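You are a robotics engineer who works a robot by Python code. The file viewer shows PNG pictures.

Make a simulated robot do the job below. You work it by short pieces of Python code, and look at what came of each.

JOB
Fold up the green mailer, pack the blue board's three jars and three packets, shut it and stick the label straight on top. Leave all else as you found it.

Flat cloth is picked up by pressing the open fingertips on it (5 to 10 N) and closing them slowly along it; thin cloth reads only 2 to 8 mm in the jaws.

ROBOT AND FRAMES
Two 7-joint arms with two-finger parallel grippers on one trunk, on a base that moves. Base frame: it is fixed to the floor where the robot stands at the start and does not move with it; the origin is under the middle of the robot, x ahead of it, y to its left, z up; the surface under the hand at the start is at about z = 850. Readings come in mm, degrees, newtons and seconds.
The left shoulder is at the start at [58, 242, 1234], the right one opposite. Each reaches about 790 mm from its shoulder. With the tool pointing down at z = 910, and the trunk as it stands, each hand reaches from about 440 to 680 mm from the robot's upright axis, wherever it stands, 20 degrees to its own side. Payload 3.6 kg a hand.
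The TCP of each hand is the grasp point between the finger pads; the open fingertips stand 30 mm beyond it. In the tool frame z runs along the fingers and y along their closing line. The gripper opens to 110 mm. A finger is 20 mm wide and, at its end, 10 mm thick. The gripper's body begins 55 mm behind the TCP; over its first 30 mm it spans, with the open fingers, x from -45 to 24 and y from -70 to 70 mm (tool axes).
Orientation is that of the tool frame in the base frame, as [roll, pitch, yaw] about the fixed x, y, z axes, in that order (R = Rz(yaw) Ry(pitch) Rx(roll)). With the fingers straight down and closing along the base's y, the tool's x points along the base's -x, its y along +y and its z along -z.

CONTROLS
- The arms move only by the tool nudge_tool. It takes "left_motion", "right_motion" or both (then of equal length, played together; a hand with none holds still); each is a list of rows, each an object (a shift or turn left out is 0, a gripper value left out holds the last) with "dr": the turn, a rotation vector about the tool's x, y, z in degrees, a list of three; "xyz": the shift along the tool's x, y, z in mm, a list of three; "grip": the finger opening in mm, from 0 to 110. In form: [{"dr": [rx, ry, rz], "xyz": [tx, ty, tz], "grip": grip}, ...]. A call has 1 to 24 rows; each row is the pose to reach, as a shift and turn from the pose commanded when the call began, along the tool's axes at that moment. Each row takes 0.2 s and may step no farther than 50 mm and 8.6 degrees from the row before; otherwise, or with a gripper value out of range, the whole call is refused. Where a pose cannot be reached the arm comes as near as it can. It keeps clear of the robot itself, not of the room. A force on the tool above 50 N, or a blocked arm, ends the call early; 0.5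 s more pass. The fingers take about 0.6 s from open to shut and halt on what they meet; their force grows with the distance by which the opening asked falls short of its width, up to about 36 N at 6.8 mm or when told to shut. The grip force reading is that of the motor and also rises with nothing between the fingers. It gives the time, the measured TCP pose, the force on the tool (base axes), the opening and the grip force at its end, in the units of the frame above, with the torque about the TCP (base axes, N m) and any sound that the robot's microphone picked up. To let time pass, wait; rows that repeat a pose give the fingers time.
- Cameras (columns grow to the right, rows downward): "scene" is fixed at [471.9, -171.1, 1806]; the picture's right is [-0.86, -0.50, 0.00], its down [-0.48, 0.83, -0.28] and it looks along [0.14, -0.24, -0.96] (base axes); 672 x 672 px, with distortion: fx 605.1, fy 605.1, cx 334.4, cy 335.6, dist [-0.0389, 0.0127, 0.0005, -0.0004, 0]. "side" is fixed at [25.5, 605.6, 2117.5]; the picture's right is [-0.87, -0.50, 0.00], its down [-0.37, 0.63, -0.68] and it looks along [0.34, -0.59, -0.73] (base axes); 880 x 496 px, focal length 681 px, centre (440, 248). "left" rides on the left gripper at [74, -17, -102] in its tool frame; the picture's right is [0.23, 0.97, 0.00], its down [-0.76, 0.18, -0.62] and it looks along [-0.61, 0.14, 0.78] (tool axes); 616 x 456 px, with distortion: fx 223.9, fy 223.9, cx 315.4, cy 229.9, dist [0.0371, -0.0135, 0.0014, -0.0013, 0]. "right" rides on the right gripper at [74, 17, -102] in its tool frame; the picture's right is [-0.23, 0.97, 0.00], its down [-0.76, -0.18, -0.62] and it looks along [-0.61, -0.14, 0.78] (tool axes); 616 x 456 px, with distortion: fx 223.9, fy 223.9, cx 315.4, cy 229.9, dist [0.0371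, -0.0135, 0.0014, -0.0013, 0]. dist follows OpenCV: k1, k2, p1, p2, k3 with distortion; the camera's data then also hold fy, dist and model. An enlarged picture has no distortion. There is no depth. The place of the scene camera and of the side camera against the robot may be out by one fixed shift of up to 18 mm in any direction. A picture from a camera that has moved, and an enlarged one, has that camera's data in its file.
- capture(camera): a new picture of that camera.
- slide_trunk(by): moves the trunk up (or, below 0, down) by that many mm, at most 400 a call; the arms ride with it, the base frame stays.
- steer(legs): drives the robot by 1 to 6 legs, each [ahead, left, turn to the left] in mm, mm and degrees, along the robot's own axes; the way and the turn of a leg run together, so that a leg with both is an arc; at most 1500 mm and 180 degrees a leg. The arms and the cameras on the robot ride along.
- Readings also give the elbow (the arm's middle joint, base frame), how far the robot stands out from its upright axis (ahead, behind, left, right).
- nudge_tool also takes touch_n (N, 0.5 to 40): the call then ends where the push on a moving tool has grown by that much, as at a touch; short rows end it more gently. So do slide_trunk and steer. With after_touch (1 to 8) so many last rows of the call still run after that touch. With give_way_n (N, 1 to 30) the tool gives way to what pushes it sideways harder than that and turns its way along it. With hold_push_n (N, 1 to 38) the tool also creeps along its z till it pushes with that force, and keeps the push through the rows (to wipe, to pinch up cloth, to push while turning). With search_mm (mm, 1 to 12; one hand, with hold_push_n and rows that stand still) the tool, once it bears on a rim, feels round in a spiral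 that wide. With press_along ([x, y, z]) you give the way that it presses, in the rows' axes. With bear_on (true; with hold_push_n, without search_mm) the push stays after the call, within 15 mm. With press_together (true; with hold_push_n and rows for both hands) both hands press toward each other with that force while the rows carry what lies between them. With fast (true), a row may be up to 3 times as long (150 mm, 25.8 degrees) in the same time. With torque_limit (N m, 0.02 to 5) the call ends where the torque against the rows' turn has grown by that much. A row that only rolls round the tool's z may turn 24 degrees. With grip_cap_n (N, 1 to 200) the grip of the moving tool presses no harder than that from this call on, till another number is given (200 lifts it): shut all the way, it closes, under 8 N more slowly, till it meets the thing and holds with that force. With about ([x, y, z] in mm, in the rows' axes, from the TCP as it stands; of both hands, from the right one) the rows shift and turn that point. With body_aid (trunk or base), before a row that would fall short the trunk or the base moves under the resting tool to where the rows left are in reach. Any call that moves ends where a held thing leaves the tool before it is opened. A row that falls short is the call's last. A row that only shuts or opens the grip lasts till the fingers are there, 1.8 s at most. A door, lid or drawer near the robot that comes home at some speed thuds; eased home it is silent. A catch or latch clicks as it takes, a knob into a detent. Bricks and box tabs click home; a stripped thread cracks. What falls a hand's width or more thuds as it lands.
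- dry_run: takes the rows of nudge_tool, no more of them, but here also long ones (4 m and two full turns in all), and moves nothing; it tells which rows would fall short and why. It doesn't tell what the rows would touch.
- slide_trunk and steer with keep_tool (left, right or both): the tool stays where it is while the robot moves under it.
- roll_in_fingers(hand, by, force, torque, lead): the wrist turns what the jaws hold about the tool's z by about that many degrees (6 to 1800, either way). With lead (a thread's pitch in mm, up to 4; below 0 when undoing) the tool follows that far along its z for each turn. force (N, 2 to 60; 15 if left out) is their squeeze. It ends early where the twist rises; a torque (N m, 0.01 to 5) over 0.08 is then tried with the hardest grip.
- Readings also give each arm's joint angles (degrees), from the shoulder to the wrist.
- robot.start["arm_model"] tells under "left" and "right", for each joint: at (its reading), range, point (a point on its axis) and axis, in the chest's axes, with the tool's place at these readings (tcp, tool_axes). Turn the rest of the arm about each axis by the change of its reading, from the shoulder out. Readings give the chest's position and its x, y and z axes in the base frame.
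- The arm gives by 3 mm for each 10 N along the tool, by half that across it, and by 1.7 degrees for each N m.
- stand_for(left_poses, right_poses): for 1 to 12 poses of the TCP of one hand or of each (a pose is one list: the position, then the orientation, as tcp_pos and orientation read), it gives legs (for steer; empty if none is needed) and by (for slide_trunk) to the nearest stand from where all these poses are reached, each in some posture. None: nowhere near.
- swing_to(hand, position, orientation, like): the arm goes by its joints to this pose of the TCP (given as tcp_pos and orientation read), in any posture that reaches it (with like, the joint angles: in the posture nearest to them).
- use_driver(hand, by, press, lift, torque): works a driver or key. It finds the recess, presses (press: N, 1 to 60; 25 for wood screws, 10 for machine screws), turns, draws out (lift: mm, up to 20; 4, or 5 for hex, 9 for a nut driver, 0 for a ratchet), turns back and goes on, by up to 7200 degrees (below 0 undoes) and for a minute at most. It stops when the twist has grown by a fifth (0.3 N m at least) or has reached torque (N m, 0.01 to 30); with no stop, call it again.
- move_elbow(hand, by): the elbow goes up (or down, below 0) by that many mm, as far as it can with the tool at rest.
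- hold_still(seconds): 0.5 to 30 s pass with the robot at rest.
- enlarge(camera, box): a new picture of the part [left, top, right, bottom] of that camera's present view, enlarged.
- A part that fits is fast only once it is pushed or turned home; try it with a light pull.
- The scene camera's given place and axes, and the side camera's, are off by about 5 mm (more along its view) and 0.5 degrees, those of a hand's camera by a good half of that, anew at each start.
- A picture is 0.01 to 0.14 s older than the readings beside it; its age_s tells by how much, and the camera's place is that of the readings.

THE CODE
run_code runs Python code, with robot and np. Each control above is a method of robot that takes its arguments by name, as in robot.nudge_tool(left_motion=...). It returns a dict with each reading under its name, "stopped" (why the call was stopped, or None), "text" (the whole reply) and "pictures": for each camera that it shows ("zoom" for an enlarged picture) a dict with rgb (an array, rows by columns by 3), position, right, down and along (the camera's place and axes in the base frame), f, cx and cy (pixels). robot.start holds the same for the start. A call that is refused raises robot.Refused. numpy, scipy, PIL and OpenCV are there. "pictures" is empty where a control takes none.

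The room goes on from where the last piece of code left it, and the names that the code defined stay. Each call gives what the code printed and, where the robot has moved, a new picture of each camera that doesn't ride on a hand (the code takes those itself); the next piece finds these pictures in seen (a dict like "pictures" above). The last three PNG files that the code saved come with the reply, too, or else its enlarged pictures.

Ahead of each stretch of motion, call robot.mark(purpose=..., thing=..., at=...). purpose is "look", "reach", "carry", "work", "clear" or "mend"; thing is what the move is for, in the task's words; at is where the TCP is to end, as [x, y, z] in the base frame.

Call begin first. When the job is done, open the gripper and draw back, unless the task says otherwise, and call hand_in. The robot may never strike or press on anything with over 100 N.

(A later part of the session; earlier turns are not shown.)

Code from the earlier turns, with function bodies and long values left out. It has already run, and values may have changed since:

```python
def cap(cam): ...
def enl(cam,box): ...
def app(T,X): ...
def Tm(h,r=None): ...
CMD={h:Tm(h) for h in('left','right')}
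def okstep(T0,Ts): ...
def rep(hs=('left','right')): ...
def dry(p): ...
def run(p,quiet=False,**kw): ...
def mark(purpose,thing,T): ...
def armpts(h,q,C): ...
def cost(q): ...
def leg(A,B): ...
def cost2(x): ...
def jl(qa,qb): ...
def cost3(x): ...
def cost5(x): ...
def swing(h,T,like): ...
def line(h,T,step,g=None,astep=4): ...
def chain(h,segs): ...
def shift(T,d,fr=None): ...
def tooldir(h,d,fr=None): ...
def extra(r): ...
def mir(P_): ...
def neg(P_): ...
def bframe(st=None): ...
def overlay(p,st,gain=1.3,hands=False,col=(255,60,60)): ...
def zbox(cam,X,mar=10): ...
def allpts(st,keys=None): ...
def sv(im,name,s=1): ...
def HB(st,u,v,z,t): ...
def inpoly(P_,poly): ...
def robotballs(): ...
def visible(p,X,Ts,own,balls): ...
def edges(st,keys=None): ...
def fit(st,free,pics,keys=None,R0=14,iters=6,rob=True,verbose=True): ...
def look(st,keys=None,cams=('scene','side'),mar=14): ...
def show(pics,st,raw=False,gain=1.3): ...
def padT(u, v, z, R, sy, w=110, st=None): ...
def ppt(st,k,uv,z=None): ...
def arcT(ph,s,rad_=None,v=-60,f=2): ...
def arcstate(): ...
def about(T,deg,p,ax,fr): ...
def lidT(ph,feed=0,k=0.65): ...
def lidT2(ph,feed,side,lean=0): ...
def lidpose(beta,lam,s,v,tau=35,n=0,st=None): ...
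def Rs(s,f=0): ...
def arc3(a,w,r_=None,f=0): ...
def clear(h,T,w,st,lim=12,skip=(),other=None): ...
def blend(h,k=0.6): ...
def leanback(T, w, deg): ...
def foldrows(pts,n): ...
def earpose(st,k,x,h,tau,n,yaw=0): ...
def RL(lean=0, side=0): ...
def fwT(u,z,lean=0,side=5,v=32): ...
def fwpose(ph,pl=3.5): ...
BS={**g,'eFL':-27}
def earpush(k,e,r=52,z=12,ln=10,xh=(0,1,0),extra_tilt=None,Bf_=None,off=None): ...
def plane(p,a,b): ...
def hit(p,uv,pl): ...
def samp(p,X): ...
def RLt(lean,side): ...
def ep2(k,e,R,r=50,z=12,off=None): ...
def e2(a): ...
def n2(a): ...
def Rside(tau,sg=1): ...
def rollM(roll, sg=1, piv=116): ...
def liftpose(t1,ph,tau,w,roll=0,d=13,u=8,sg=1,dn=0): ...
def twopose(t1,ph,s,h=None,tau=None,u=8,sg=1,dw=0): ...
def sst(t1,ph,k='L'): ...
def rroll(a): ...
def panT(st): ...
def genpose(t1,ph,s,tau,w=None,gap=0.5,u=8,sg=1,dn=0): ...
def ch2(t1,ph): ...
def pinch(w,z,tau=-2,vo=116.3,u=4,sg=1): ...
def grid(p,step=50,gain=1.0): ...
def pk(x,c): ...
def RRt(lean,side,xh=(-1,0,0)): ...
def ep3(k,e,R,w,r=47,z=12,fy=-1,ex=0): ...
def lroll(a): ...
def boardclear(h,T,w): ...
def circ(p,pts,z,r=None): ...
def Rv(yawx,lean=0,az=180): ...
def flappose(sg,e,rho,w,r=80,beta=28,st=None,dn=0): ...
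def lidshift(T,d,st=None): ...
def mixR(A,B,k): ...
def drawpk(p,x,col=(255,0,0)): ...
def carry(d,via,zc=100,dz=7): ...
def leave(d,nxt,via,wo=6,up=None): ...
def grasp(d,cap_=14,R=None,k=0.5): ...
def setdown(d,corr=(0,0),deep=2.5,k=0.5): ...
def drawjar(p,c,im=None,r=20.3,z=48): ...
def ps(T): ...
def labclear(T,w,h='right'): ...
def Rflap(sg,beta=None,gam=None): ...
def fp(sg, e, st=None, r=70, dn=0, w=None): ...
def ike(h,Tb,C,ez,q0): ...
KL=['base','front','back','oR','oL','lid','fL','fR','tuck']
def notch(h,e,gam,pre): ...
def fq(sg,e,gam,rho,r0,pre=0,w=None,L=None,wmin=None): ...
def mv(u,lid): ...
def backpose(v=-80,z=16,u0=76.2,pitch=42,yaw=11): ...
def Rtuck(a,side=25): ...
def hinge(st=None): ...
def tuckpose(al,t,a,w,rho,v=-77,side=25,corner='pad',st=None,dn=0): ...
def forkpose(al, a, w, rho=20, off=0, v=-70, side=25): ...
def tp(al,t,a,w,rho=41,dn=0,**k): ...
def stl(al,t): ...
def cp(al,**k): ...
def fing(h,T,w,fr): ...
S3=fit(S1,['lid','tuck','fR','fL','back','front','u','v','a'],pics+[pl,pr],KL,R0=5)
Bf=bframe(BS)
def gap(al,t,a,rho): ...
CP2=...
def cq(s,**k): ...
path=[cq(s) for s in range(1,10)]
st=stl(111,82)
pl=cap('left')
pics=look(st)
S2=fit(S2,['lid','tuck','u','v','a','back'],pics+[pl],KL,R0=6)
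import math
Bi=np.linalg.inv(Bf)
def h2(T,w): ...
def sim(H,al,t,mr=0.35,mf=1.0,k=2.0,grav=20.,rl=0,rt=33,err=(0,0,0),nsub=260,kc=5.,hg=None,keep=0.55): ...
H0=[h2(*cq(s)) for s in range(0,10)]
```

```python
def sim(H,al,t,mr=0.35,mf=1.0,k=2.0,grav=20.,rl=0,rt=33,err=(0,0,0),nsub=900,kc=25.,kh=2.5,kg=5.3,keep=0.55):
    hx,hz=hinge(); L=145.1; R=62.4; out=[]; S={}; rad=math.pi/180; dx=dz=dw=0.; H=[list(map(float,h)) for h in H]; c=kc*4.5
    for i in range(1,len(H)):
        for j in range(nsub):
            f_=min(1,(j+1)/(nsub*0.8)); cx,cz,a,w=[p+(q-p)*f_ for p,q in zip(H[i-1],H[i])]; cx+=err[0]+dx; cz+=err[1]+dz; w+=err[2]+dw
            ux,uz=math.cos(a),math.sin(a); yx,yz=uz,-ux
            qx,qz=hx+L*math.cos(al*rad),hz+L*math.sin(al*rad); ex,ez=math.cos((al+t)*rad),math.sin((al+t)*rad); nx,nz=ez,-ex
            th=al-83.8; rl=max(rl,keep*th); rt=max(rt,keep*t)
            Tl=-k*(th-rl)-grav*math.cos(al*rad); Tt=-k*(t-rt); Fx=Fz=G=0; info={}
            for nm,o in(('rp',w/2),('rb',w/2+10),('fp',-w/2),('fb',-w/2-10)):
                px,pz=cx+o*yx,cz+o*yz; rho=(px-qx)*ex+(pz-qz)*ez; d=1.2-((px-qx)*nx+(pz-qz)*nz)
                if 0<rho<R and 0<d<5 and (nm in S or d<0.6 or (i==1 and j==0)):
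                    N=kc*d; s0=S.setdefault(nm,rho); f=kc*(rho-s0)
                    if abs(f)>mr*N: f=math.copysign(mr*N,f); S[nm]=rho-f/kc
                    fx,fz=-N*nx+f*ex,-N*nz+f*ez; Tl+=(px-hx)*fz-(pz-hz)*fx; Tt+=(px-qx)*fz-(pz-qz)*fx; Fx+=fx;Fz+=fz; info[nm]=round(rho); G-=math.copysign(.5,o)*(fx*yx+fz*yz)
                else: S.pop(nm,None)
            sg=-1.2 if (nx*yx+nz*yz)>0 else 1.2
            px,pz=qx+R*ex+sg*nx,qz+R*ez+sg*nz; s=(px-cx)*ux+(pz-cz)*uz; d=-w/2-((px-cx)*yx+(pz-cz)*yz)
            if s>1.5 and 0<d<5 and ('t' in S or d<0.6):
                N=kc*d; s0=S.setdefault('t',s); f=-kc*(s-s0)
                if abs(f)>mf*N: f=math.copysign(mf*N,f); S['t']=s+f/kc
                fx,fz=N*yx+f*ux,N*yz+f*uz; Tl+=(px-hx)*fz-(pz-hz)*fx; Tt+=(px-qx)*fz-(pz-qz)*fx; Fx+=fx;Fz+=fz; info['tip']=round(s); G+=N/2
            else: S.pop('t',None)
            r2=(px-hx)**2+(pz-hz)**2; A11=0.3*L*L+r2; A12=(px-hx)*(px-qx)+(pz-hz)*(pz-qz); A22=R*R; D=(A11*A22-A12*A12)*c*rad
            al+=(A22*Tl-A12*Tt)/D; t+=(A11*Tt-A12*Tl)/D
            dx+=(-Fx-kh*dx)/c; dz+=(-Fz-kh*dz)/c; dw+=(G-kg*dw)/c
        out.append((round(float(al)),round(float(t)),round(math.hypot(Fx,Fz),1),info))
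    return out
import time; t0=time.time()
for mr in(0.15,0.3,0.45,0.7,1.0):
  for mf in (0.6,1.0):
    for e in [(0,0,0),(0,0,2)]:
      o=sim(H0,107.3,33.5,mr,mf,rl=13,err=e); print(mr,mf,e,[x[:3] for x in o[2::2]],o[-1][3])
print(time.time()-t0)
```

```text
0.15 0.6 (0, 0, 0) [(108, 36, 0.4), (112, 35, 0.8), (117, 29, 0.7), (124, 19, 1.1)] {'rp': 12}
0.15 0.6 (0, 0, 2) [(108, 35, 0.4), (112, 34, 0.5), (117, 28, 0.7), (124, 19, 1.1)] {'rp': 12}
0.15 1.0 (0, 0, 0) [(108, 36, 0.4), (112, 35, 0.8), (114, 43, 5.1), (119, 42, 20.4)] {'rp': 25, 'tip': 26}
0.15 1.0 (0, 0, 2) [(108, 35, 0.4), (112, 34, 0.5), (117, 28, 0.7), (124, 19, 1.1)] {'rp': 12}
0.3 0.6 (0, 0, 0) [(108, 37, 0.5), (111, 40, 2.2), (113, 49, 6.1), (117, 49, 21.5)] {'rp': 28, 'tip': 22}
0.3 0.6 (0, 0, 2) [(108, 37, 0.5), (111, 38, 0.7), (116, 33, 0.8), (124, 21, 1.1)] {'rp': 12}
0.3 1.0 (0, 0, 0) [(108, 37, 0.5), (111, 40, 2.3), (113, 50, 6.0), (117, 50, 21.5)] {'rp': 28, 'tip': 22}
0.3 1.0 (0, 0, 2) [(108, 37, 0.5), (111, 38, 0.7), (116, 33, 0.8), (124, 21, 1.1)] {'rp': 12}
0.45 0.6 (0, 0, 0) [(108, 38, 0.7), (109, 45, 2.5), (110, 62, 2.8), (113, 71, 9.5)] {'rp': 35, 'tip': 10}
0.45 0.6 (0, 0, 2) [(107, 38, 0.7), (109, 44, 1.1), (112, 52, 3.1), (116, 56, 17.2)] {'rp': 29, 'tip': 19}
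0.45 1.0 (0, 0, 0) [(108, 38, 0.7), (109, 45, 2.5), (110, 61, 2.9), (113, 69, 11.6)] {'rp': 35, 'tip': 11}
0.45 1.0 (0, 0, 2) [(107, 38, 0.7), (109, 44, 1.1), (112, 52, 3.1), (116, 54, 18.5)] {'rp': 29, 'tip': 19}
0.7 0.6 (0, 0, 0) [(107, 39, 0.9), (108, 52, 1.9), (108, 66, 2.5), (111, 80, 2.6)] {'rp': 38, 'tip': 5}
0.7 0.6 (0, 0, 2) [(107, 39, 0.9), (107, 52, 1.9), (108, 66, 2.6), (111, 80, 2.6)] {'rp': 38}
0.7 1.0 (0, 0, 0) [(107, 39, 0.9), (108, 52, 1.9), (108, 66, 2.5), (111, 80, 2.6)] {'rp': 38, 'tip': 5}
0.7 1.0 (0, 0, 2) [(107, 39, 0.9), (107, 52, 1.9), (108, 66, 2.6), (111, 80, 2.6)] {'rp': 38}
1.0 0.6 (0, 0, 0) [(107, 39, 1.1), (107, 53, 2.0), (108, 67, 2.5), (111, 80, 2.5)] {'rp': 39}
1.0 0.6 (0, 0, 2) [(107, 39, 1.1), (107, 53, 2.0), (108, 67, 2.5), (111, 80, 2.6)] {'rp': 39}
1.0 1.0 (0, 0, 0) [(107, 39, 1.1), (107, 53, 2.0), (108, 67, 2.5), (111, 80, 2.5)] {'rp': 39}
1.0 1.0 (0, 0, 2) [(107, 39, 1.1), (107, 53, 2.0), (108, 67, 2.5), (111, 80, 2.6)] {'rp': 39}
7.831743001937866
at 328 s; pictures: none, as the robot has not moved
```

```python
def mk(tab):
    return [tp(al,t,a,w,rho) for al,t,a,rho,w in tab]
W=21.5;RH=41
TAB=[(119.5,37,114,30,26),(117,36,106,34,26),(115,36,98,38,W),(114,37,90,RH,W),(113,44,91,RH,W),(112,52,97,RH,W),(111,60,104,RH,W),(110,68,111,RH,W),(109,76,117,RH,W),(108,84,122,RH,W),(108,91,124,RH,W),(111,96,124,RH,W),(116,99,122,RH,W),
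 (122,100,119,RH,W),(128,100.5,116,RH,17),(134,101,113.5,RH,11),(140,101,112,RH,5),(146,101.5,110,RH,0),(151,101.5,108.5,RH,0),(155,101.5,107,RH,0),(159,101,106,RH,0),(162,100.5,105,RH,0)]
def test(TAB,cases=None,idx=(3,6,9,11,13,16,19,21),al0=119.5,t0=36):
    H=[h2(*x) for x in mk(TAB)]
    for mr,mf,k,e in cases:
        o=sim(H,al0,t0,mr,mf,k=k,rl=20,rt=33,err=e); print(mr,mf,k,e,[o[i-1][:2] for i in idx],'Fmax',max(x[2] for x in o),o[-1][3])
cases=[(mr,mf,2,e) for mr,mf in[(0.15,0.3),(0.25,0.3),(0.25,1.0),(0.4,1.0)] for e in[(0,0,0),(2.5,0,0),(-2.5,0,0),(0,2.5,0),(0,-2.5,0),(0,0,2.5),(0,0,-2)]]+[(0.25,0.7,1,(0,0,0)),(0.25,0.7,4,(0,0,0))]
test(TAB,cases)
path=mk(TAB); print(okstep(Tm('left'),[a for a,b in path])); dry({'left':path})
```

```text
0.15 0.3 2 (0, 0, 0) [(115, 34), (113, 53), (109, 80), (111, 95), (113, 102), (116, 83), (118, 68), (118, 63)] Fmax 4.2 {}
0.15 0.3 2 (2.5, 0, 0) [(115, 31), (112, 52), (108, 82), (109, 97), (112, 104), (115, 83), (116, 69), (117, 64)] Fmax 6.1 {}
0.15 0.3 2 (-2.5, 0, 0) [(116, 35), (114, 50), (110, 77), (112, 92), (115, 100), (118, 82), (119, 67), (120, 62)] Fmax 4.3 {}
0.15 0.3 2 (0, 2.5, 0) [(115, 34), (114, 46), (109, 74), (111, 92), (114, 99), (117, 84), (119, 68), (119, 63)] Fmax 5.5 {}
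0.15 0.3 2 (0, -2.5, 0) [(118, 20), (116, 40), (110, 77), (110, 98), (113, 104), (115, 83), (117, 68), (118, 64)] Fmax 13.5 {}
0.15 0.3 2 (0, 0, 2.5) [(115, 35), (114, 45), (110, 74), (111, 94), (114, 102), (117, 86), (119, 70), (119, 64)] Fmax 7.2 {}
0.15 0.3 2 (0, 0, -2) [(117, 25), (114, 47), (108, 82), (110, 96), (113, 102), (115, 81), (117, 67), (118, 62)] Fmax 8.2 {}
0.25 0.3 2 (0, 0, 0) [(115, 34), (113, 53), (109, 80), (111, 94), (115, 101), (118, 87), (120, 70), (121, 65)] Fmax 4.2 {}
0.25 0.3 2 (2.5, 0, 0) [(115, 29), (112, 52), (108, 81), (110, 97), (114, 103), (117, 88), (119, 71), (119, 65)] Fmax 6.1 {}
0.25 0.3 2 (-2.5, 0, 0) [(116, 35), (114, 50), (110, 77), (112, 92), (116, 99), (120, 86), (122, 69), (122, 64)] Fmax 4.4 {}
0.25 0.3 2 (0, 2.5, 0) [(115, 34), (114, 46), (109, 74), (111, 91), (115, 98), (119, 88), (121, 70), (122, 64)] Fmax 5.3 {}
0.25 0.3 2 (0, -2.5, 0) [(119, 19), (116, 39), (111, 73), (111, 97), (115, 103), (118, 87), (120, 70), (120, 65)] Fmax 13.1 {}
0.25 0.3 2 (0, 0, 2.5) [(115, 35), (114, 46), (110, 74), (112, 93), (116, 101), (119, 90), (121, 72), (122, 66)] Fmax 6.7 {}
0.25 0.3 2 (0, 0, -2) [(118, 21), (114, 44), (109, 78), (111, 95), (115, 101), (118, 85), (120, 69), (120, 64)] Fmax 9.3 {}
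0.25 1.0 2 (0, 0, 0) [(116, 31), (113, 50), (109, 77), (111, 92), (116, 101), (119, 88), (121, 71), (121, 65)] Fmax 8.5 {}
0.25 1.0 2 (2.5, 0, 0) [(117, 20), (115, 40), (111, 66), (112, 77), (122, 96), (127, 106), (129, 81), (130, 71)] Fmax 27.3 {}
0.25 1.0 2 (-2.5, 0, 0) [(116, 32), (114, 50), (110, 75), (112, 89), (117, 98), (121, 87), (123, 70), (123, 64)] Fmax 7.3 {}
0.25 1.0 2 (0, 2.5, 0) [(116, 32), (114, 46), (110, 72), (112, 84), (117, 97), (121, 90), (123, 71), (124, 65)] Fmax 11.0 {}
0.25 1.0 2 (0, -2.5, 0) [(120, 14), (117, 34), (113, 60), (115, 68), (127, 58), (148, 24), (176, -71), (183, -79)] Fmax 80.7 {'rp': 17, 'fp': 17, 'tip': 45}
0.25 1.0 2 (0, 0, 2.5) [(116, 32), (114, 46), (110, 72), (113, 83), (119, 99), (122, 96), (124, 75), (125, 67)] Fmax 14.0 {}
0.25 1.0 2 (0, 0, -2) [(119, 14), (116, 35), (112, 61), (114, 72), (124, 68), (141, 45), (169, 2), (176, 5)] Fmax 84.7 {'rp': 9}
0.4 1.0 2 (0, 0, 0) [(116, 31), (113, 51), (109, 77), (112, 89), (119, 99), (126, 100), (128, 77), (129, 68)] Fmax 8.9 {}
0.4 1.0 2 (2.5, 0, 0) [(117, 19), (115, 39), (110, 68), (112, 79), (123, 78), (138, 61), (150, 104), (153, 105)] Fmax 61.6 {'rb': 53}
0.4 1.0 2 (-2.5, 0, 0) [(116, 32), (114, 50), (110, 76), (113, 87), (121, 96), (128, 100), (130, 76), (131, 67)] Fmax 7.9 {}
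0.4 1.0 2 (0, 2.5, 0) [(116, 32), (113, 47), (109, 73), (112, 85), (121, 94), (129, 102), (132, 82), (133, 71)] Fmax 10.0 {}
0.4 1.0 2 (0, -2.5, 0) [(120, 14), (117, 33), (113, 61), (115, 71), (126, 64), (144, 37), (170, -1), (177, 2)] Fmax 72.5 {'rp': 8, 'fp': 8}
0.4 1.0 2 (0, 0, 2.5) [(116, 32), (114, 47), (110, 73), (113, 84), (123, 96), (132, 103), (135, 88), (136, 76)] Fmax 13.8 {}
0.4 1.0 2 (0, 0, -2) [(119, 13), (117, 34), (112, 63), (113, 74), (124, 72), (141, 50), (157, 95), (163, 95)] Fmax 78.6 {'rb': 28}
0.25 0.7 1 (0, 0, 0) [(116, 28), (114, 48), (110, 76), (111, 95), (113, 102), (115, 92), (117, 80), (117, 74)] Fmax 7.3 {}
0.25 0.7 4 (0, 0, 0) [(115, 35), (113, 52), (109, 77), (111, 91), (119, 97), (127, 98), (129, 66), (129, 61)] Fmax 8.1 {}
True
dry(22 rows): every row is in reach
at 328 s; pictures: scene, side
```

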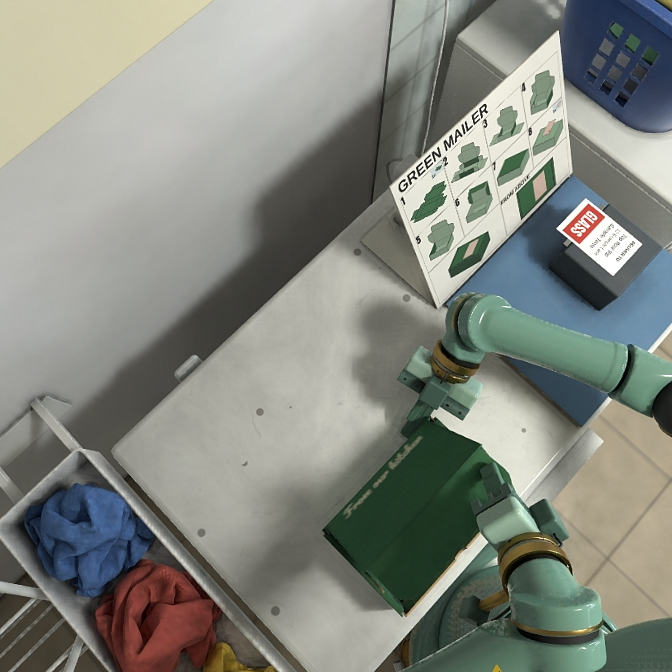

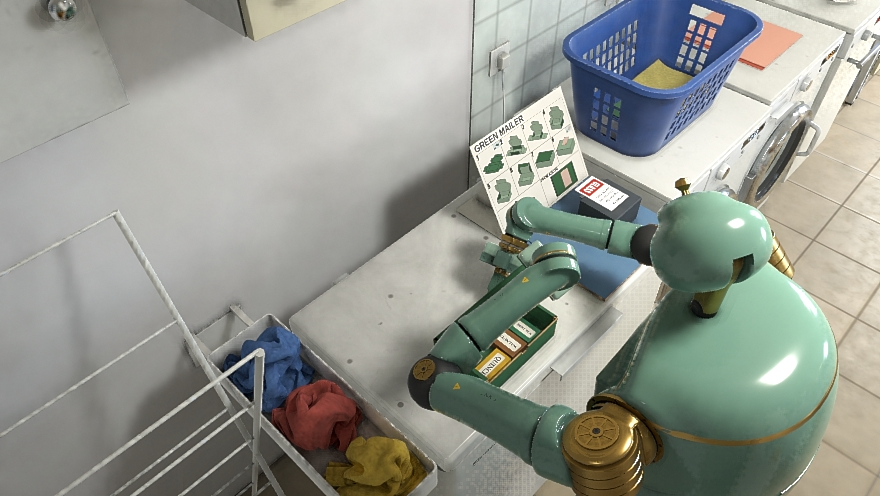

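```python
def sim(H,al,t,mr=0.35,mf=1.0,k=2.0,grav=20.,rl=0,rt=33,err=(0,0,0),nsub=1200,kc=25.,kh=2.5,kg=5.3,keep=0.55,gam=0.975,kl=1.0):
    hx,hz=map(float,hinge()); L=145.1; R=62.4; out=[]; S={}; rad=math.pi/180; dx=dz=dw=0.; H=[list(map(float,h)) for h in H]; c=kc*3.5; v1=v2=0.
    for i in range(1,len(H)):
        for j in range(nsub):
            f_=(j+1)/nsub; cx,cz,a,w=[p+(q-p)*f_ for p,q in zip(H[i-1],H[i])]; e_=f_ if i==1 else 1; cx+=err[0]*e_+dx; cz+=err[1]*e_+dz; w+=err[2]*e_+dw
            ux,uz=math.cos(a),math.sin(a); yx,yz=uz,-ux
            qx,qz=hx+L*math.cos(al*rad),hz+L*math.sin(al*rad); ex,ez=math.cos((al+t)*rad),math.sin((al+t)*rad); nx,nz=ez,-ex
            th=al-83.8; rl=max(rl,keep*th); rt=max(rt,keep*t)
            Tl=-k*kl*(th-rl)-grav*math.cos(al*rad); Tt=-k*(t-rt); Fx=Fz=G=0; info={}
            for nm,o in(('rp',w/2),('rb',w/2+10),('fp',-w/2),('fb',-w/2-10)):
                px,pz=cx+o*yx,cz+o*yz; rho=(px-qx)*ex+(pz-qz)*ez; d=1.2-((px-qx)*nx+(pz-qz)*nz)
                if 0<rho<R and 0<d<5 and (nm in S or d<0.6 or (i==1 and j==0)):
                    N=kc*d; s0=S.setdefault(nm,rho); f=kc*(rho-s0)
                    if abs(f)>mr*N: f=math.copysign(mr*N,f); S[nm]=rho-f/kc
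                    fx,fz=-N*nx+f*ex,-N*nz+f*ez; Tl+=(px-hx)*fz-(pz-hz)*fx; Tt+=(px-qx)*fz-(pz-qz)*fx; Fx+=fx;Fz+=fz; info[nm]=round(rho); G-=math.copysign(.5,o)*(fx*yx+fz*yz)
                else: S.pop(nm,None)
            sg=-1.2 if (nx*yx+nz*yz)>0 else 1.2
            px,pz=qx+R*ex+sg*nx,qz+R*ez+sg*nz; s=(px-cx)*ux+(pz-cz)*uz; d=-w/2-((px-cx)*yx+(pz-cz)*yz)
            if s>1.5 and 0<d<5 and ('t' in S or d<0.6):
                N=kc*d; s0=S.setdefault('t',s); f=-kc*(s-s0)
                if abs(f)>mf*N: f=math.copysign(mf*N,f); S['t']=s+f/kc
                fx,fz=N*yx+f*ux,N*yz+f*uz; Tl+=(px-hx)*fz-(pz-hz)*fx; Tt+=(px-qx)*fz-(pz-qz)*fx; Fx+=fx;Fz+=fz; info['tip']=round(s); G+=N/2
            else: S.pop('t',None)
            r2=(px-hx)**2+(pz-hz)**2; A11=0.3*L*L+r2; A12=(px-hx)*(px-qx)+(pz-hz)*(pz-qz); A22=R*R; D=(A11*A22-A12*A12)*c*rad
            v1=gam*v1+(A22*Tl-A12*Tt)/D; v2=gam*v2+(A11*Tt-A12*Tl)/D; al+=v1; t+=v2
            dx+=(-Fx-kh*dx)/c/2; dz+=(-Fz-kh*dz)/c/2; dw+=(G-kg*dw)/c/2
        out.append((round(float(al)),round(float(t)),round(math.hypot(Fx,Fz),1),info))
    return out
for mr in(0.2,0.3,0.4,0.5):
  for mf in (0.3,0.6,1.0):
      o=sim(H0,107.3,33.5,mr,mf,rl=13); print(mr,mf,[x[:3] for x in o[2::2]],o[-1][3])
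W=23;RH=41
TAB=[(119.5,37,114,30,26),(118,35,106,34,29),(117,35,98,38,29),(117,35,90,RH,27),(117,37,87,RH,W),(115,44,90,RH,W),(113,52,96,RH,W),(111,60,102,RH,W),(110,68,109,RH,W),(109,76,115,RH,W),(108,84,120,RH,W),(108,91,122,RH,W),(111,95,122,RH,W),(116,96,120,RH,W),
 (122,96,118,RH,W),(128,96,115,RH,18),(134,96.5,113,RH,12),(140,97.5,112,RH,6),(146,99,110,RH,0),(151,100,108.5,RH,0),(155,100.5,107,RH,0),(159,100.5,106,RH,0),(162,100,105,RH,0)]
t0=time.time()
test(TAB,cases,idx=(4,7,10,12,14,17,20,22)); print(time.time()-t0)
```

```text
0.2 0.3 [(108, 35, 0.1), (110, 43, 2.5), (112, 53, 5.5), (115, 61, 16.3)] {'rp': 31, 'tip': 16}
0.2 0.6 [(108, 35, 0.1), (110, 43, 2.5), (112, 53, 5.5), (116, 53, 20.6)] {'rp': 29, 'tip': 20}
0.2 1.0 [(108, 35, 0.1), (110, 43, 2.5), (112, 53, 5.5), (116, 53, 20.6)] {'rp': 29, 'tip': 20}
0.3 0.3 [(108, 35, 0.1), (110, 44, 2.5), (110, 60, 3.1), (112, 79, 2.9)] {'rp': 38, 'tip': 5}
0.3 0.6 [(108, 35, 0.1), (110, 44, 2.5), (112, 53, 5.7), (115, 58, 18.6)] {'rp': 31, 'tip': 17}
0.3 1.0 [(108, 35, 0.1), (110, 44, 2.5), (112, 53, 5.7), (116, 53, 21.2)] {'rp': 30, 'tip': 19}
0.4 0.3 [(108, 35, 0.2), (110, 44, 2.6), (110, 61, 2.8), (112, 77, 3.7)] {'rp': 37, 'tip': 6}
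0.4 0.6 [(108, 35, 0.2), (110, 44, 2.6), (110, 61, 3.1), (113, 70, 10.6)] {'rp': 35, 'tip': 10}
0.4 1.0 [(108, 35, 0.2), (110, 44, 2.6), (112, 53, 5.8), (115, 56, 20.2)] {'rp': 31, 'tip': 18}
0.5 0.3 [(108, 35, 0.2), (110, 44, 2.6), (110, 62, 2.5), (113, 73, 7.5)] {'rp': 35, 'tip': 9}
0.5 0.6 [(108, 35, 0.2), (110, 44, 2.7), (110, 62, 2.7), (113, 71, 9.8)] {'rp': 35, 'tip': 10}
0.5 1.0 [(108, 35, 0.2), (110, 44, 2.7), (110, 61, 2.9), (113, 69, 12.3)] {'rp': 35, 'tip': 11}
0.15 0.3 2 (0, 0, 0) [(117, 35), (113, 53), (109, 80), (116, 89), (137, 51), (152, 52), (166, 53), (172, 54)] Fmax 3.1 {'rp': 12, 'fp': 12}
0.15 0.3 2 (2.5, 0, 0) [(117, 35), (112, 56), (108, 83), (113, 94), (125, 94), (143, 97), (158, 102), (166, 101)] Fmax 4.2 {'rb': 22}
0.15 0.3 2 (-2.5, 0, 0) [(118, 36), (114, 48), (110, 78), (114, 89), (136, 50), (152, 50), (167, 49), (174, 50)] Fmax 3.6 {'rb': 1}
0.15 0.3 2 (0, 2.5, 0) [(117, 35), (114, 45), (109, 76), (111, 90), (135, 50), (151, 51), (165, 52), (171, 53)] Fmax 4.5 {'rp': 13, 'fp': 13}
0.15 0.3 2 (0, -2.5, 0) [(118, 36), (112, 58), (109, 84), (115, 94), (127, 94), (145, 94), (160, 97), (167, 95)] Fmax 4.2 {'rb': 21}
0.15 0.3 2 (0, 0, 2.5) [(117, 35), (115, 45), (110, 78), (113, 91), (127, 88), (145, 91), (160, 97), (167, 96)] Fmax 5.4 {'rb': 17}
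0.15 0.3 2 (0, 0, -2) [(118, 35), (112, 57), (109, 82), (120, 83), (137, 51), (153, 50), (166, 52), (172, 53)] Fmax 3.2 {'fp': 11}
0.25 0.3 2 (0, 0, 0) [(117, 36), (113, 53), (109, 80), (112, 93), (124, 92), (142, 94), (157, 97), (164, 96)] Fmax 3.3 {'rb': 27}
0.25 0.3 2 (2.5, 0, 0) [(117, 35), (111, 57), (108, 83), (111, 95), (123, 96), (141, 98), (156, 102), (163, 102)] Fmax 3.4 {'rb': 27}
0.25 0.3 2 (-2.5, 0, 0) [(118, 36), (114, 49), (110, 77), (113, 91), (125, 88), (143, 89), (157, 92), (164, 91)] Fmax 3.5 {'rb': 26}
0.25 0.3 2 (0, 2.5, 0) [(117, 35), (114, 45), (110, 75), (111, 90), (124, 88), (141, 91), (156, 95), (163, 96)] Fmax 4.2 {'rb': 25}
0.25 0.3 2 (0, -2.5, 0) [(118, 36), (112, 58), (109, 84), (112, 96), (124, 96), (142, 96), (157, 98), (164, 97)] Fmax 3.2 {'rb': 27}
0.25 0.3 2 (0, 0, 2.5) [(117, 35), (115, 45), (110, 77), (112, 92), (124, 92), (142, 95), (157, 99), (164, 98)] Fmax 5.1 {'rb': 25}
0.25 0.3 2 (0, 0, -2) [(117, 36), (112, 57), (109, 82), (111, 94), (123, 92), (141, 93), (156, 96), (163, 95)] Fmax 3.0 {'rb': 29}
0.25 1.0 2 (0, 0, 0) [(117, 36), (113, 53), (109, 78), (112, 92), (124, 92), (142, 94), (157, 97), (164, 96)] Fmax 6.1 {'rb': 26}
0.25 1.0 2 (2.5, 0, 0) [(117, 35), (112, 56), (108, 81), (111, 95), (123, 96), (141, 98), (156, 102), (164, 102)] Fmax 5.6 {'rb': 27}
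0.25 1.0 2 (-2.5, 0, 0) [(118, 36), (114, 48), (111, 75), (113, 87), (125, 87), (143, 88), (158, 91), (165, 90)] Fmax 7.3 {'rb': 25}
0.25 1.0 2 (0, 2.5, 0) [(117, 35), (114, 45), (110, 71), (112, 81), (124, 87), (142, 90), (157, 95), (164, 95)] Fmax 11.5 {'rb': 24}
0.25 1.0 2 (0, -2.5, 0) [(118, 36), (113, 57), (109, 83), (113, 96), (124, 96), (143, 96), (158, 98), (165, 97)] Fmax 5.2 {'rb': 27}
0.25 1.0 2 (0, 0, 2.5) [(117, 35), (115, 45), (111, 71), (113, 81), (125, 91), (143, 94), (158, 99), (165, 98)] Fmax 14.0 {'rb': 23}
0.25 1.0 2 (0, 0, -2) [(117, 36), (112, 56), (109, 81), (112, 93), (124, 92), (142, 93), (156, 96), (163, 95)] Fmax 4.4 {'rb': 28}
0.4 1.0 2 (0, 0, 0) [(117, 36), (113, 53), (109, 79), (112, 89), (124, 91), (142, 93), (157, 97), (164, 96)] Fmax 6.6 {'rb': 25}
0.4 1.0 2 (2.5, 0, 0) [(117, 36), (112, 56), (108, 81), (111, 92), (123, 96), (142, 98), (157, 102), (164, 102)] Fmax 5.8 {'rb': 26}
0.4 1.0 2 (-2.5, 0, 0) [(118, 36), (114, 48), (111, 75), (113, 86), (126, 86), (144, 87), (159, 90), (165, 89)] Fmax 8.0 {'rb': 23}
0.4 1.0 2 (0, 2.5, 0) [(117, 36), (114, 45), (110, 72), (112, 82), (127, 82), (145, 85), (159, 92), (166, 92)] Fmax 11.7 {'rb': 18}
0.4 1.0 2 (0, -2.5, 0) [(118, 36), (112, 58), (109, 83), (113, 96), (124, 96), (143, 96), (158, 98), (165, 97)] Fmax 4.6 {'rb': 27}
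0.4 1.0 2 (0, 0, 2.5) [(117, 36), (115, 46), (111, 73), (113, 83), (127, 87), (145, 91), (160, 97), (167, 96)] Fmax 14.2 {'rb': 17}
0.4 1.0 2 (0, 0, -2) [(117, 36), (112, 56), (109, 81), (112, 93), (123, 92), (141, 93), (156, 96), (163, 95)] Fmax 4.0 {'rb': 28}
0.25 0.7 1 (0, 0, 0) [(118, 34), (113, 53), (109, 79), (112, 94), (124, 94), (142, 95), (157, 99), (164, 98)] Fmax 3.5 {'rb': 26}
0.25 0.7 4 (0, 0, 0) [(117, 36), (113, 52), (110, 77), (112, 90), (124, 89), (142, 91), (157, 94), (164, 93)] Fmax 7.3 {'rb': 27}
10.832989692687988
at 328 s; pictures: none, as the robot has not moved
```

```python
W=22.5;RH=41
TAB=[(119.5,37,114,30,27),(118,35,106,34,30),(117,35,98,38,30),(117,35,90,RH,27),(117,37,86,RH,W),(115,44,89,RH,W),(113,52,95,RH,W),(111,60,101,RH,W),(110,68,108,RH,W),(109,76,114,RH,W),(108,84,119,RH,W),(108,92,123,RH,W),(109,98,124,RH,W),(112,101,123,RH,W),(116,101,121,RH,W),
 (122,101,118,RH,W),(128,101,115,RH,18),(134,101,113,RH,12),(140,101.5,112,RH,6),(146,102,110,RH,0),(151,102.5,108.5,RH,0),(155,103,107,RH,0),(159,103,106,RH,0),(162,102.5,105,RH,0)]
test(TAB,cases[:21:1],idx=(4,7,10,12,15,18,21,23))
path=mk(TAB); print(okstep(CMD['left'],[a for a,b in path])); dry({'left':path})
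for (al,t,a,rho,w),(T,_) in zip(TAB,path): print(al,t,a,app(Bi@T,[0,0,30]).round(),clear('left',T,w,stl(al,t),lim=8))
```

```text
0.15 0.3 2 (0, 0, 0) [(117, 35), (112, 54), (109, 81), (110, 96), (124, 98), (142, 98), (157, 100), (164, 99)] Fmax 3.4 {'rb': 26}
0.15 0.3 2 (2.5, 0, 0) [(117, 35), (111, 58), (108, 83), (109, 98), (123, 102), (141, 103), (154, 105), (160, 105)] Fmax 3.4 {'rb': 35}
0.15 0.3 2 (-2.5, 0, 0) [(118, 36), (114, 51), (110, 79), (110, 94), (126, 93), (143, 93), (158, 94), (165, 93)] Fmax 3.3 {'rb': 24}
0.15 0.3 2 (0, 2.5, 0) [(117, 35), (113, 48), (109, 77), (109, 93), (124, 93), (142, 95), (157, 98), (164, 98)] Fmax 3.8 {'rb': 23}
0.15 0.3 2 (0, -2.5, 0) [(118, 37), (112, 59), (109, 85), (111, 99), (125, 101), (143, 101), (158, 101), (165, 100)] Fmax 3.6 {'rb': 26}
0.15 0.3 2 (0, 0, 2.5) [(117, 35), (114, 49), (110, 79), (110, 96), (124, 98), (142, 100), (157, 102), (164, 102)] Fmax 4.2 {'rb': 25}
0.15 0.3 2 (0, 0, -2) [(118, 35), (112, 58), (108, 82), (111, 95), (125, 97), (143, 97), (158, 98), (165, 97)] Fmax 3.5 {'rb': 25}
0.25 0.3 2 (0, 0, 0) [(117, 36), (112, 55), (109, 81), (110, 96), (123, 98), (141, 99), (156, 100), (163, 100)] Fmax 3.1 {'rb': 28}
0.25 0.3 2 (2.5, 0, 0) [(117, 35), (111, 58), (108, 83), (109, 98), (122, 102), (140, 103), (156, 105), (163, 104)] Fmax 3.3 {'rb': 29}
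0.25 0.3 2 (-2.5, 0, 0) [(118, 36), (114, 51), (110, 78), (110, 94), (124, 95), (142, 94), (156, 95), (163, 95)] Fmax 3.0 {'rb': 28}
0.25 0.3 2 (0, 2.5, 0) [(117, 35), (113, 48), (109, 76), (109, 93), (123, 94), (140, 96), (155, 99), (162, 99)] Fmax 3.5 {'rb': 28}
0.25 0.3 2 (0, -2.5, 0) [(118, 35), (112, 58), (109, 84), (110, 99), (124, 102), (142, 101), (157, 101), (164, 100)] Fmax 3.2 {'rb': 29}
0.25 0.3 2 (0, 0, 2.5) [(117, 35), (114, 49), (110, 78), (110, 95), (123, 98), (142, 100), (157, 102), (164, 102)] Fmax 4.4 {'rb': 26}
0.25 0.3 2 (0, 0, -2) [(117, 36), (112, 58), (108, 82), (109, 97), (123, 98), (141, 98), (155, 99), (162, 98)] Fmax 4.0 {'rb': 30}
0.25 1.0 2 (0, 0, 0) [(117, 36), (113, 54), (109, 79), (110, 95), (123, 98), (141, 99), (156, 100), (163, 100)] Fmax 5.0 {'rb': 28}
0.25 1.0 2 (2.5, 0, 0) [(117, 35), (111, 57), (108, 82), (109, 98), (122, 102), (141, 103), (156, 105), (163, 104)] Fmax 4.7 {'rb': 28}
0.25 1.0 2 (-2.5, 0, 0) [(118, 36), (114, 51), (110, 76), (111, 93), (124, 95), (142, 94), (157, 95), (163, 95)] Fmax 5.7 {'rb': 28}
0.25 1.0 2 (0, 2.5, 0) [(117, 35), (113, 48), (110, 74), (110, 88), (123, 94), (141, 96), (156, 99), (162, 99)] Fmax 8.3 {'rb': 27}
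0.25 1.0 2 (0, -2.5, 0) [(118, 35), (112, 57), (109, 82), (110, 99), (124, 102), (142, 101), (157, 101), (164, 100)] Fmax 5.0 {'rb': 28}
0.25 1.0 2 (0, 0, 2.5) [(117, 35), (114, 49), (110, 75), (110, 92), (124, 98), (142, 100), (157, 102), (164, 102)] Fmax 8.3 {'rb': 26}
0.25 1.0 2 (0, 0, -2) [(117, 36), (112, 57), (108, 82), (109, 97), (123, 98), (141, 98), (156, 99), (163, 98)] Fmax 3.8 {'rb': 30}
True
dry(24 rows): every row is in reach
119.5 37 114 [-32. -86. 207.] ['f+/tuck 0', 'f-/tuck 3']
118 35 106 [-33. -86. 214.] ['f+/tuck 1', 'f-/tuck 7']
117 35 98 [-34. -86. 220.] ['f+/tuck 1']
117 35 90 [-35. -86. 223.] ['f+/tuck 1', 'f-/tuck 6']
117 37 86 [-33. -86. 223.] ['f+/tuck 1', 'f-/tuck 1']
115 44 89 [-30. -86. 221.] ['f+/tuck 1', 'f-/tuck 1']
113 52 95 [-27. -86. 218.] ['f+/tuck 1', 'f-/tuck 1']
111 60 101 [-24. -86. 214.] ['f+/tuck 1', 'f-/tuck 1']
110 68 108 [-22. -86. 209.] ['f+/tuck 1', 'f-/tuck 1']
109 76 114 [-20. -86. 203.] ['f+/tuck 1', 'f-/tuck 1']
108 84 119 [-17. -86. 198.] ['f+/tuck 1', 'f-/tuck 1']
108 92 123 [-15. -86. 192.] ['f+/tuck 1', 'f-/tuck 0']
109 98 124 [-16. -86. 186.] ['f+/tuck 1', 'f-/tuck 0']
112 101 123 [-21. -86. 180.] ['f+/tuck 0', 'f-/tuck 1']
116 101 121 [-29. -86. 175.] ['f+/tuck 1', 'f-/tuck 4']
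122 101 118 [-41. -86. 166.] ['f+/tuck 1']
128 101 115 [-49. -86. 157.] ['f+/tuck 1']
134 101 113 [-56. -86. 147.] ['f+/tuck 1']
140 101.5 112 [-60. -86. 135.] ['f+/tuck 1']
146 102 110 [-63. -86. 123.] ['f+/tuck 1', 'f-/tuck 8']
151 102.5 108.5 [-67. -86. 111.] ['f+/tuck 1']
155 103 107 [-70. -86. 102.] ['f+/tuck 1']
159 103 106 [-71. -86.  92.] ['f+/tuck 0']
162 102.5 105 [-73. -86.  85.] ['f+/lid 7', 'f+/tuck 0']
at 328 s; pictures: scene, side
```

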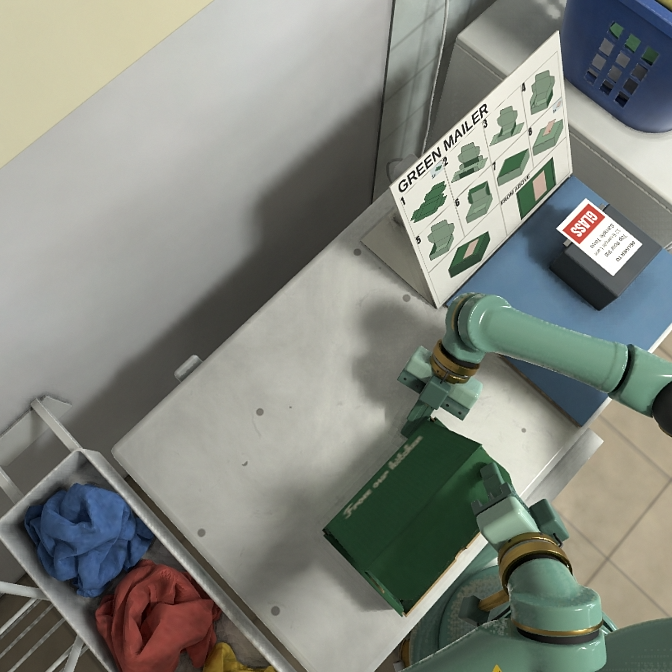

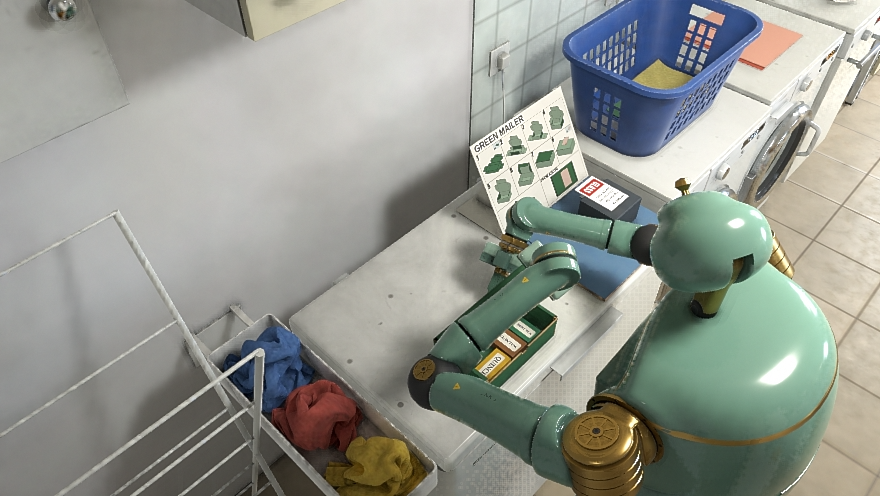

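```python
mark('mend','mailer tuck flap: free it and seat the fork steeper',path[4][0])
r=run({'left':path[:5]})
def see(al,t,w,R0=12,free=('lid','tuck','u','v','a','back')):
    global pl,pics
    st=stl(al,t); pl=cap('left'); pics=look(st)
    S2=fit(st,['lid','tuck'],pics+[pl],KL,R0=R0); S2=fit(S2,list(free),pics+[pl],KL,R0=6)
    print('al',S2['lid']+S2['back'],'t',S2['tuck']); fing('left',Tm('left'),w,panT(S2)['tuck']); rep(['right'])
    return S2
S2=see(117,37,W); z1=enl('left',[200,60,440,300]); show([pics[0],z1],S2,raw=True,gain=1.6)
```

```text
L tip [-239.1  -87.7  222.1] z [-0.07, -0.43, -0.9] x [-0.03, 0.9, -0.43] F [-0.5 -0.9  5.2] w 25.4 g 7.8 err [ 1.3 -1.1 -0.6] 0.4deg q [  82    6  -66   96  118 -107   29] elb [-288.  266.  318.]
fit {'lid': 35.8, 'tuck': 25.1} n 381 inl 0.77
fit {'lid': 32.4, 'tuck': 28.6, 'u': -208.6, 'v': -0.3, 'a': -0.3, 'back': 85.3} n 294 inl 0.93
al 117.69999999999999 t 28.6
1 pad tip [[326.4, -96.5, -5.2], [322.2, -78.5, 2.3]] back tip [[317.7, -96.5, -10.1], [313.5, -78.4, -2.6]]
-1 pad tip [[346.0, -96.6, 5.9], [341.8, -78.5, 13.4]] back tip [[354.7, -96.6, 10.8], [350.5, -78.6, 18.3]]
R tip [-118.3  -78.    16.8] z [-0.16, 0.72, -0.67] x [0.14, -0.66, -0.74] F [ 0.2  0.4 -0.4] w 0.0 g 27.7 err [ 0.2 -0.5  0.9] 0.4deg q [ 50  25 -43  65 120 -97 -52] elb [-353. -339.  186.]
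at 330 s; pictures: scene, side, a.png, b.png
```

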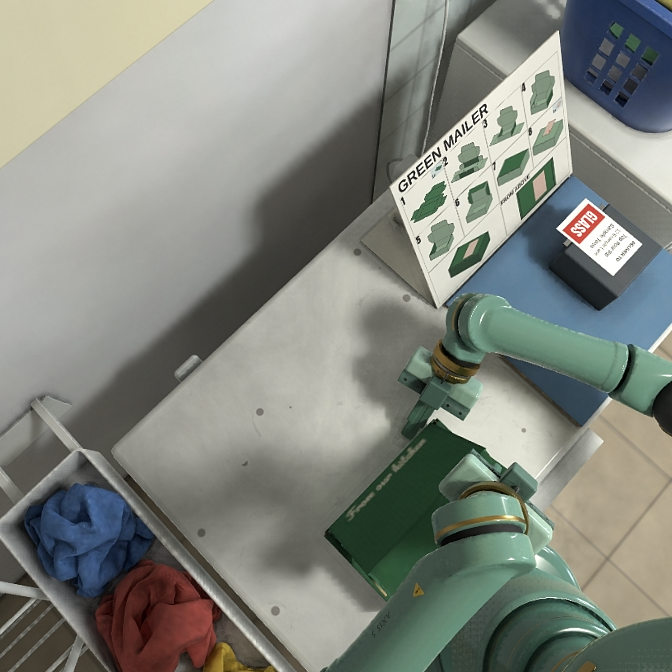

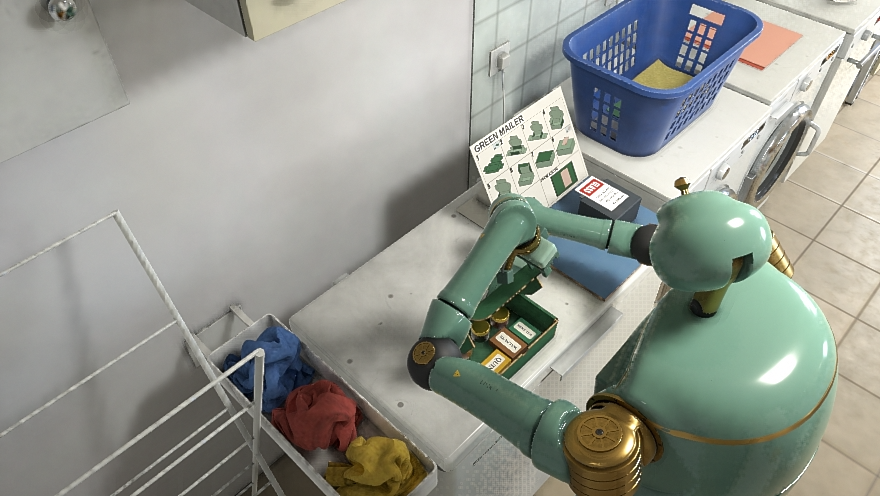

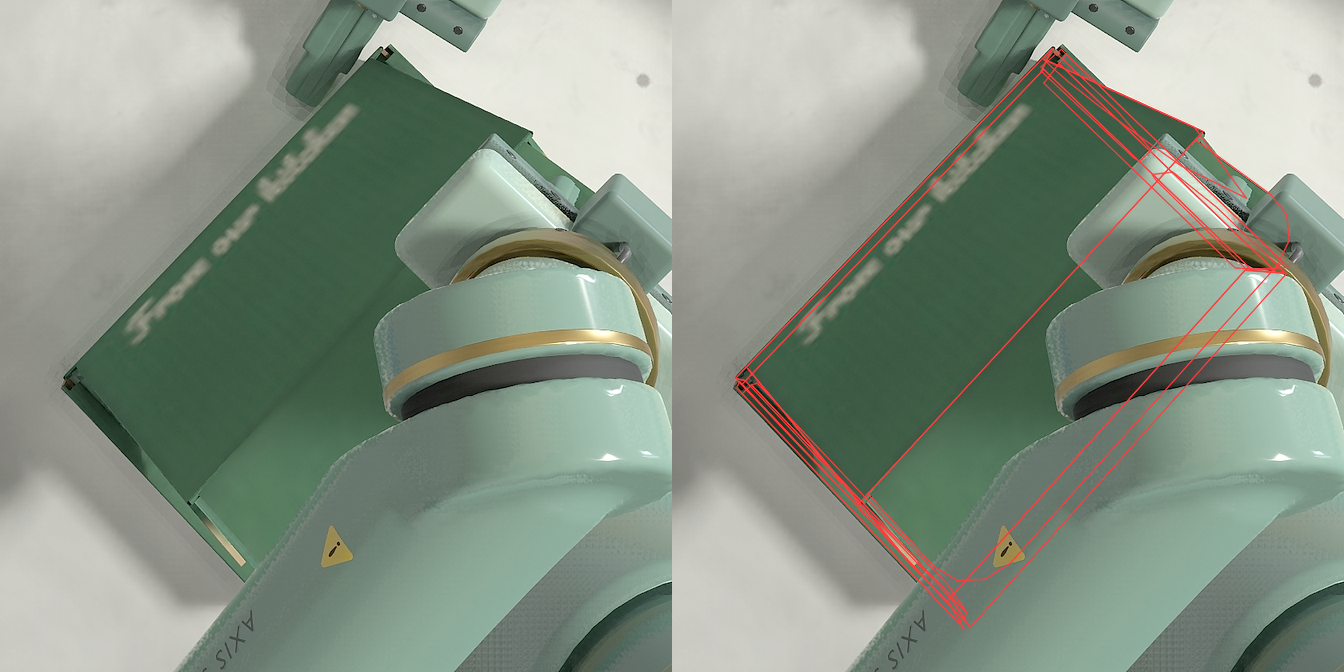

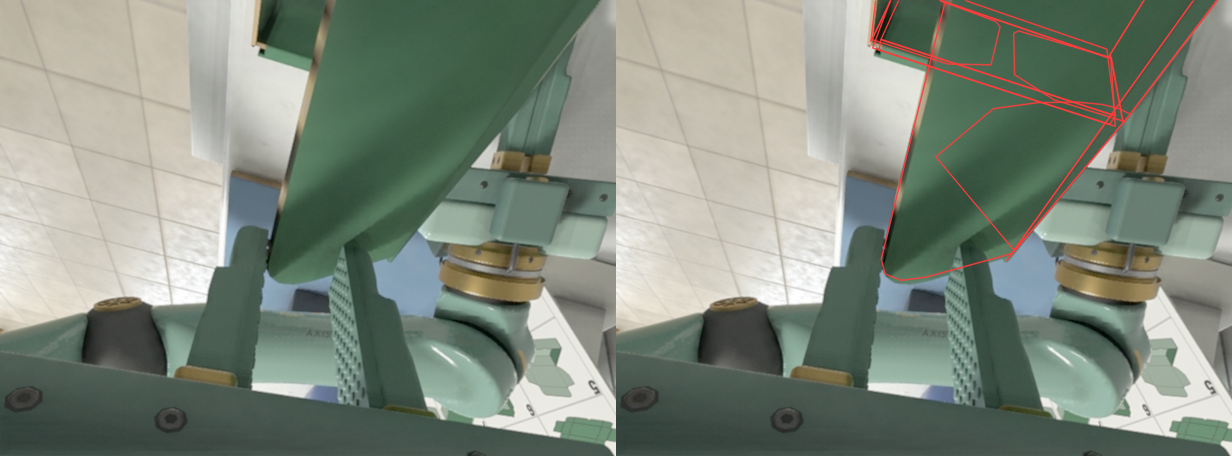

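```python
BS.update(u=-208.2,v=-0.3,a=0.0,back=84.3); Bf=bframe(BS); Bi=np.linalg.inv(Bf); blend('left',0.5)
W=26.5;RH=37
TAB=[(117.7,35,86,36.5,W),(116.5,38,85,RH,W),(115,45,88,RH,W),(113,53,94,RH,W),(111,61,100,RH,W),(110,69,107,RH,W),(109,77,113,RH,W),(108,85,119,RH,W),(108,92,123,RH,W),(109,98,124,RH,W),(112,101,123,RH,W),(116,101,121,RH,W),
 (122,101,118,RH,W),(128,101,115,RH,21),(134,101,113,RH,14),(140,101.5,112,RH,7),(146,102,110,RH,0),(151,102.5,108.5,RH,0),(155,103,107,RH,0),(159,103,106,RH,0),(162,102.5,105,RH,0)]
cases=[(mr,mf,2,e) for mr,mf in[(0.15,0.3),(0.28,0.4),(0.28,1.0),(0.45,1.0)] for e in[(0,0,0),(2.5,0,0),(-2.5,0,0),(0,2.5,0),(0,-2.5,0),(0,0,1.5)]]+[(0.25,0.7,1,(0,0,0)),(0.25,0.7,4,(0,0,0))]
test(TAB,cases,idx=(1,4,7,9,12,15,18,20),al0=117.7,t0=35)
path=mk(TAB); print(okstep(CMD['left'],[a for a,b in path]))
print(app(Bi@CMD['left'],[0,0,30]),app(Bi@Tm('left'),[0,0,30]),[app(Bi@T,[0,0,30]).round(1) for T,w in path[:3]])
```

```text
0.15 0.3 2 (0, 0, 0) [(117, 35), (113, 54), (109, 81), (110, 96), (123, 97), (141, 98), (156, 99), (163, 99)] Fmax 3.6 {'rb': 24}
0.15 0.3 2 (2.5, 0, 0) [(117, 35), (111, 58), (108, 84), (109, 98), (122, 101), (140, 103), (153, 105), (159, 104)] Fmax 3.8 {'rb': 34}
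0.15 0.3 2 (-2.5, 0, 0) [(118, 35), (114, 50), (110, 79), (110, 94), (124, 93), (142, 93), (157, 93), (164, 93)] Fmax 4.1 {'rb': 23}
0.15 0.3 2 (0, 2.5, 0) [(116, 35), (114, 46), (109, 76), (109, 92), (123, 92), (141, 94), (156, 97), (163, 97)] Fmax 5.1 {'rb': 22}
0.15 0.3 2 (0, -2.5, 0) [(117, 37), (112, 60), (109, 86), (110, 99), (124, 102), (142, 101), (157, 101), (164, 100)] Fmax 3.7 {'rb': 25}
0.15 0.3 2 (0, 0, 1.5) [(117, 35), (113, 51), (109, 80), (110, 95), (123, 98), (141, 99), (156, 100), (163, 100)] Fmax 4.6 {'rb': 23}
0.28 0.4 2 (0, 0, 0) [(117, 35), (113, 54), (109, 80), (110, 96), (123, 98), (141, 98), (156, 99), (163, 99)] Fmax 3.9 {'rb': 25}
0.28 0.4 2 (2.5, 0, 0) [(117, 35), (111, 58), (108, 83), (109, 98), (122, 101), (140, 103), (156, 105), (163, 104)] Fmax 3.8 {'rb': 25}
0.28 0.4 2 (-2.5, 0, 0) [(118, 35), (114, 50), (110, 77), (111, 93), (124, 94), (142, 93), (156, 94), (163, 93)] Fmax 4.4 {'rb': 24}
0.28 0.4 2 (0, 2.5, 0) [(116, 35), (114, 46), (110, 73), (109, 92), (123, 93), (140, 95), (155, 98), (162, 98)] Fmax 5.7 {'rb': 24}
0.28 0.4 2 (0, -2.5, 0) [(117, 37), (112, 59), (109, 85), (110, 99), (124, 102), (142, 101), (157, 101), (164, 100)] Fmax 3.7 {'rb': 25}
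0.28 0.4 2 (0, 0, 1.5) [(117, 35), (113, 51), (110, 78), (110, 95), (123, 98), (141, 99), (156, 101), (163, 100)] Fmax 5.0 {'rb': 23}
0.28 1.0 2 (0, 0, 0) [(117, 35), (113, 54), (109, 79), (110, 92), (123, 97), (141, 98), (156, 99), (163, 99)] Fmax 7.3 {'rb': 24}
0.28 1.0 2 (2.5, 0, 0) [(117, 35), (112, 56), (108, 82), (109, 96), (122, 101), (140, 103), (156, 105), (163, 104)] Fmax 5.8 {'rb': 24}
0.28 1.0 2 (-2.5, 0, 0) [(118, 35), (114, 50), (110, 76), (111, 88), (124, 93), (142, 93), (157, 94), (164, 93)] Fmax 8.5 {'rb': 24}
0.28 1.0 2 (0, 2.5, 0) [(116, 35), (114, 46), (110, 72), (110, 84), (124, 92), (142, 94), (156, 97), (163, 97)] Fmax 14.6 {'rb': 21}
0.28 1.0 2 (0, -2.5, 0) [(118, 36), (112, 57), (109, 83), (110, 99), (124, 102), (142, 101), (157, 101), (164, 99)] Fmax 6.1 {'rb': 24}
0.28 1.0 2 (0, 0, 1.5) [(117, 35), (113, 51), (110, 76), (110, 89), (124, 97), (142, 99), (157, 100), (164, 100)] Fmax 9.7 {'rb': 22}
0.45 1.0 2 (0, 0, 0) [(117, 36), (113, 54), (109, 80), (110, 92), (124, 97), (142, 98), (157, 99), (164, 98)] Fmax 6.8 {'rb': 23}
0.45 1.0 2 (2.5, 0, 0) [(117, 36), (111, 57), (108, 82), (109, 95), (123, 101), (141, 103), (156, 105), (163, 104)] Fmax 6.3 {'rb': 23}
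0.45 1.0 2 (-2.5, 0, 0) [(118, 35), (114, 50), (110, 76), (111, 89), (125, 92), (143, 92), (158, 93), (164, 92)] Fmax 8.8 {'rb': 21}
0.45 1.0 2 (0, 2.5, 0) [(116, 35), (114, 46), (110, 73), (110, 85), (125, 89), (143, 92), (158, 96), (165, 96)] Fmax 13.3 {'rb': 18}
0.45 1.0 2 (0, -2.5, 0) [(118, 36), (112, 59), (109, 84), (110, 97), (124, 101), (142, 101), (157, 101), (164, 99)] Fmax 9.2 {'rb': 24}
0.45 1.0 2 (0, 0, 1.5) [(117, 36), (113, 51), (110, 77), (110, 90), (124, 97), (142, 98), (158, 100), (165, 100)] Fmax 10.1 {'rb': 20}
0.25 0.7 1 (0, 0, 0) [(117, 34), (113, 54), (109, 80), (110, 97), (123, 99), (141, 100), (156, 101), (163, 101)] Fmax 3.9 {'rb': 24}
0.25 0.7 4 (0, 0, 0) [(117, 36), (113, 53), (109, 78), (110, 91), (123, 94), (141, 94), (156, 96), (163, 95)] Fmax 8.4 {'rb': 24}
True
[-31.4 -86.7 222.4] [-30.9 -87.4 222.1] [array([-32.5, -86.1, 220.8]), array([-30.7, -86.1, 221.6]), array([-29. , -86.1, 219.3])]
at 330 s; pictures: none, as the robot has not moved
```

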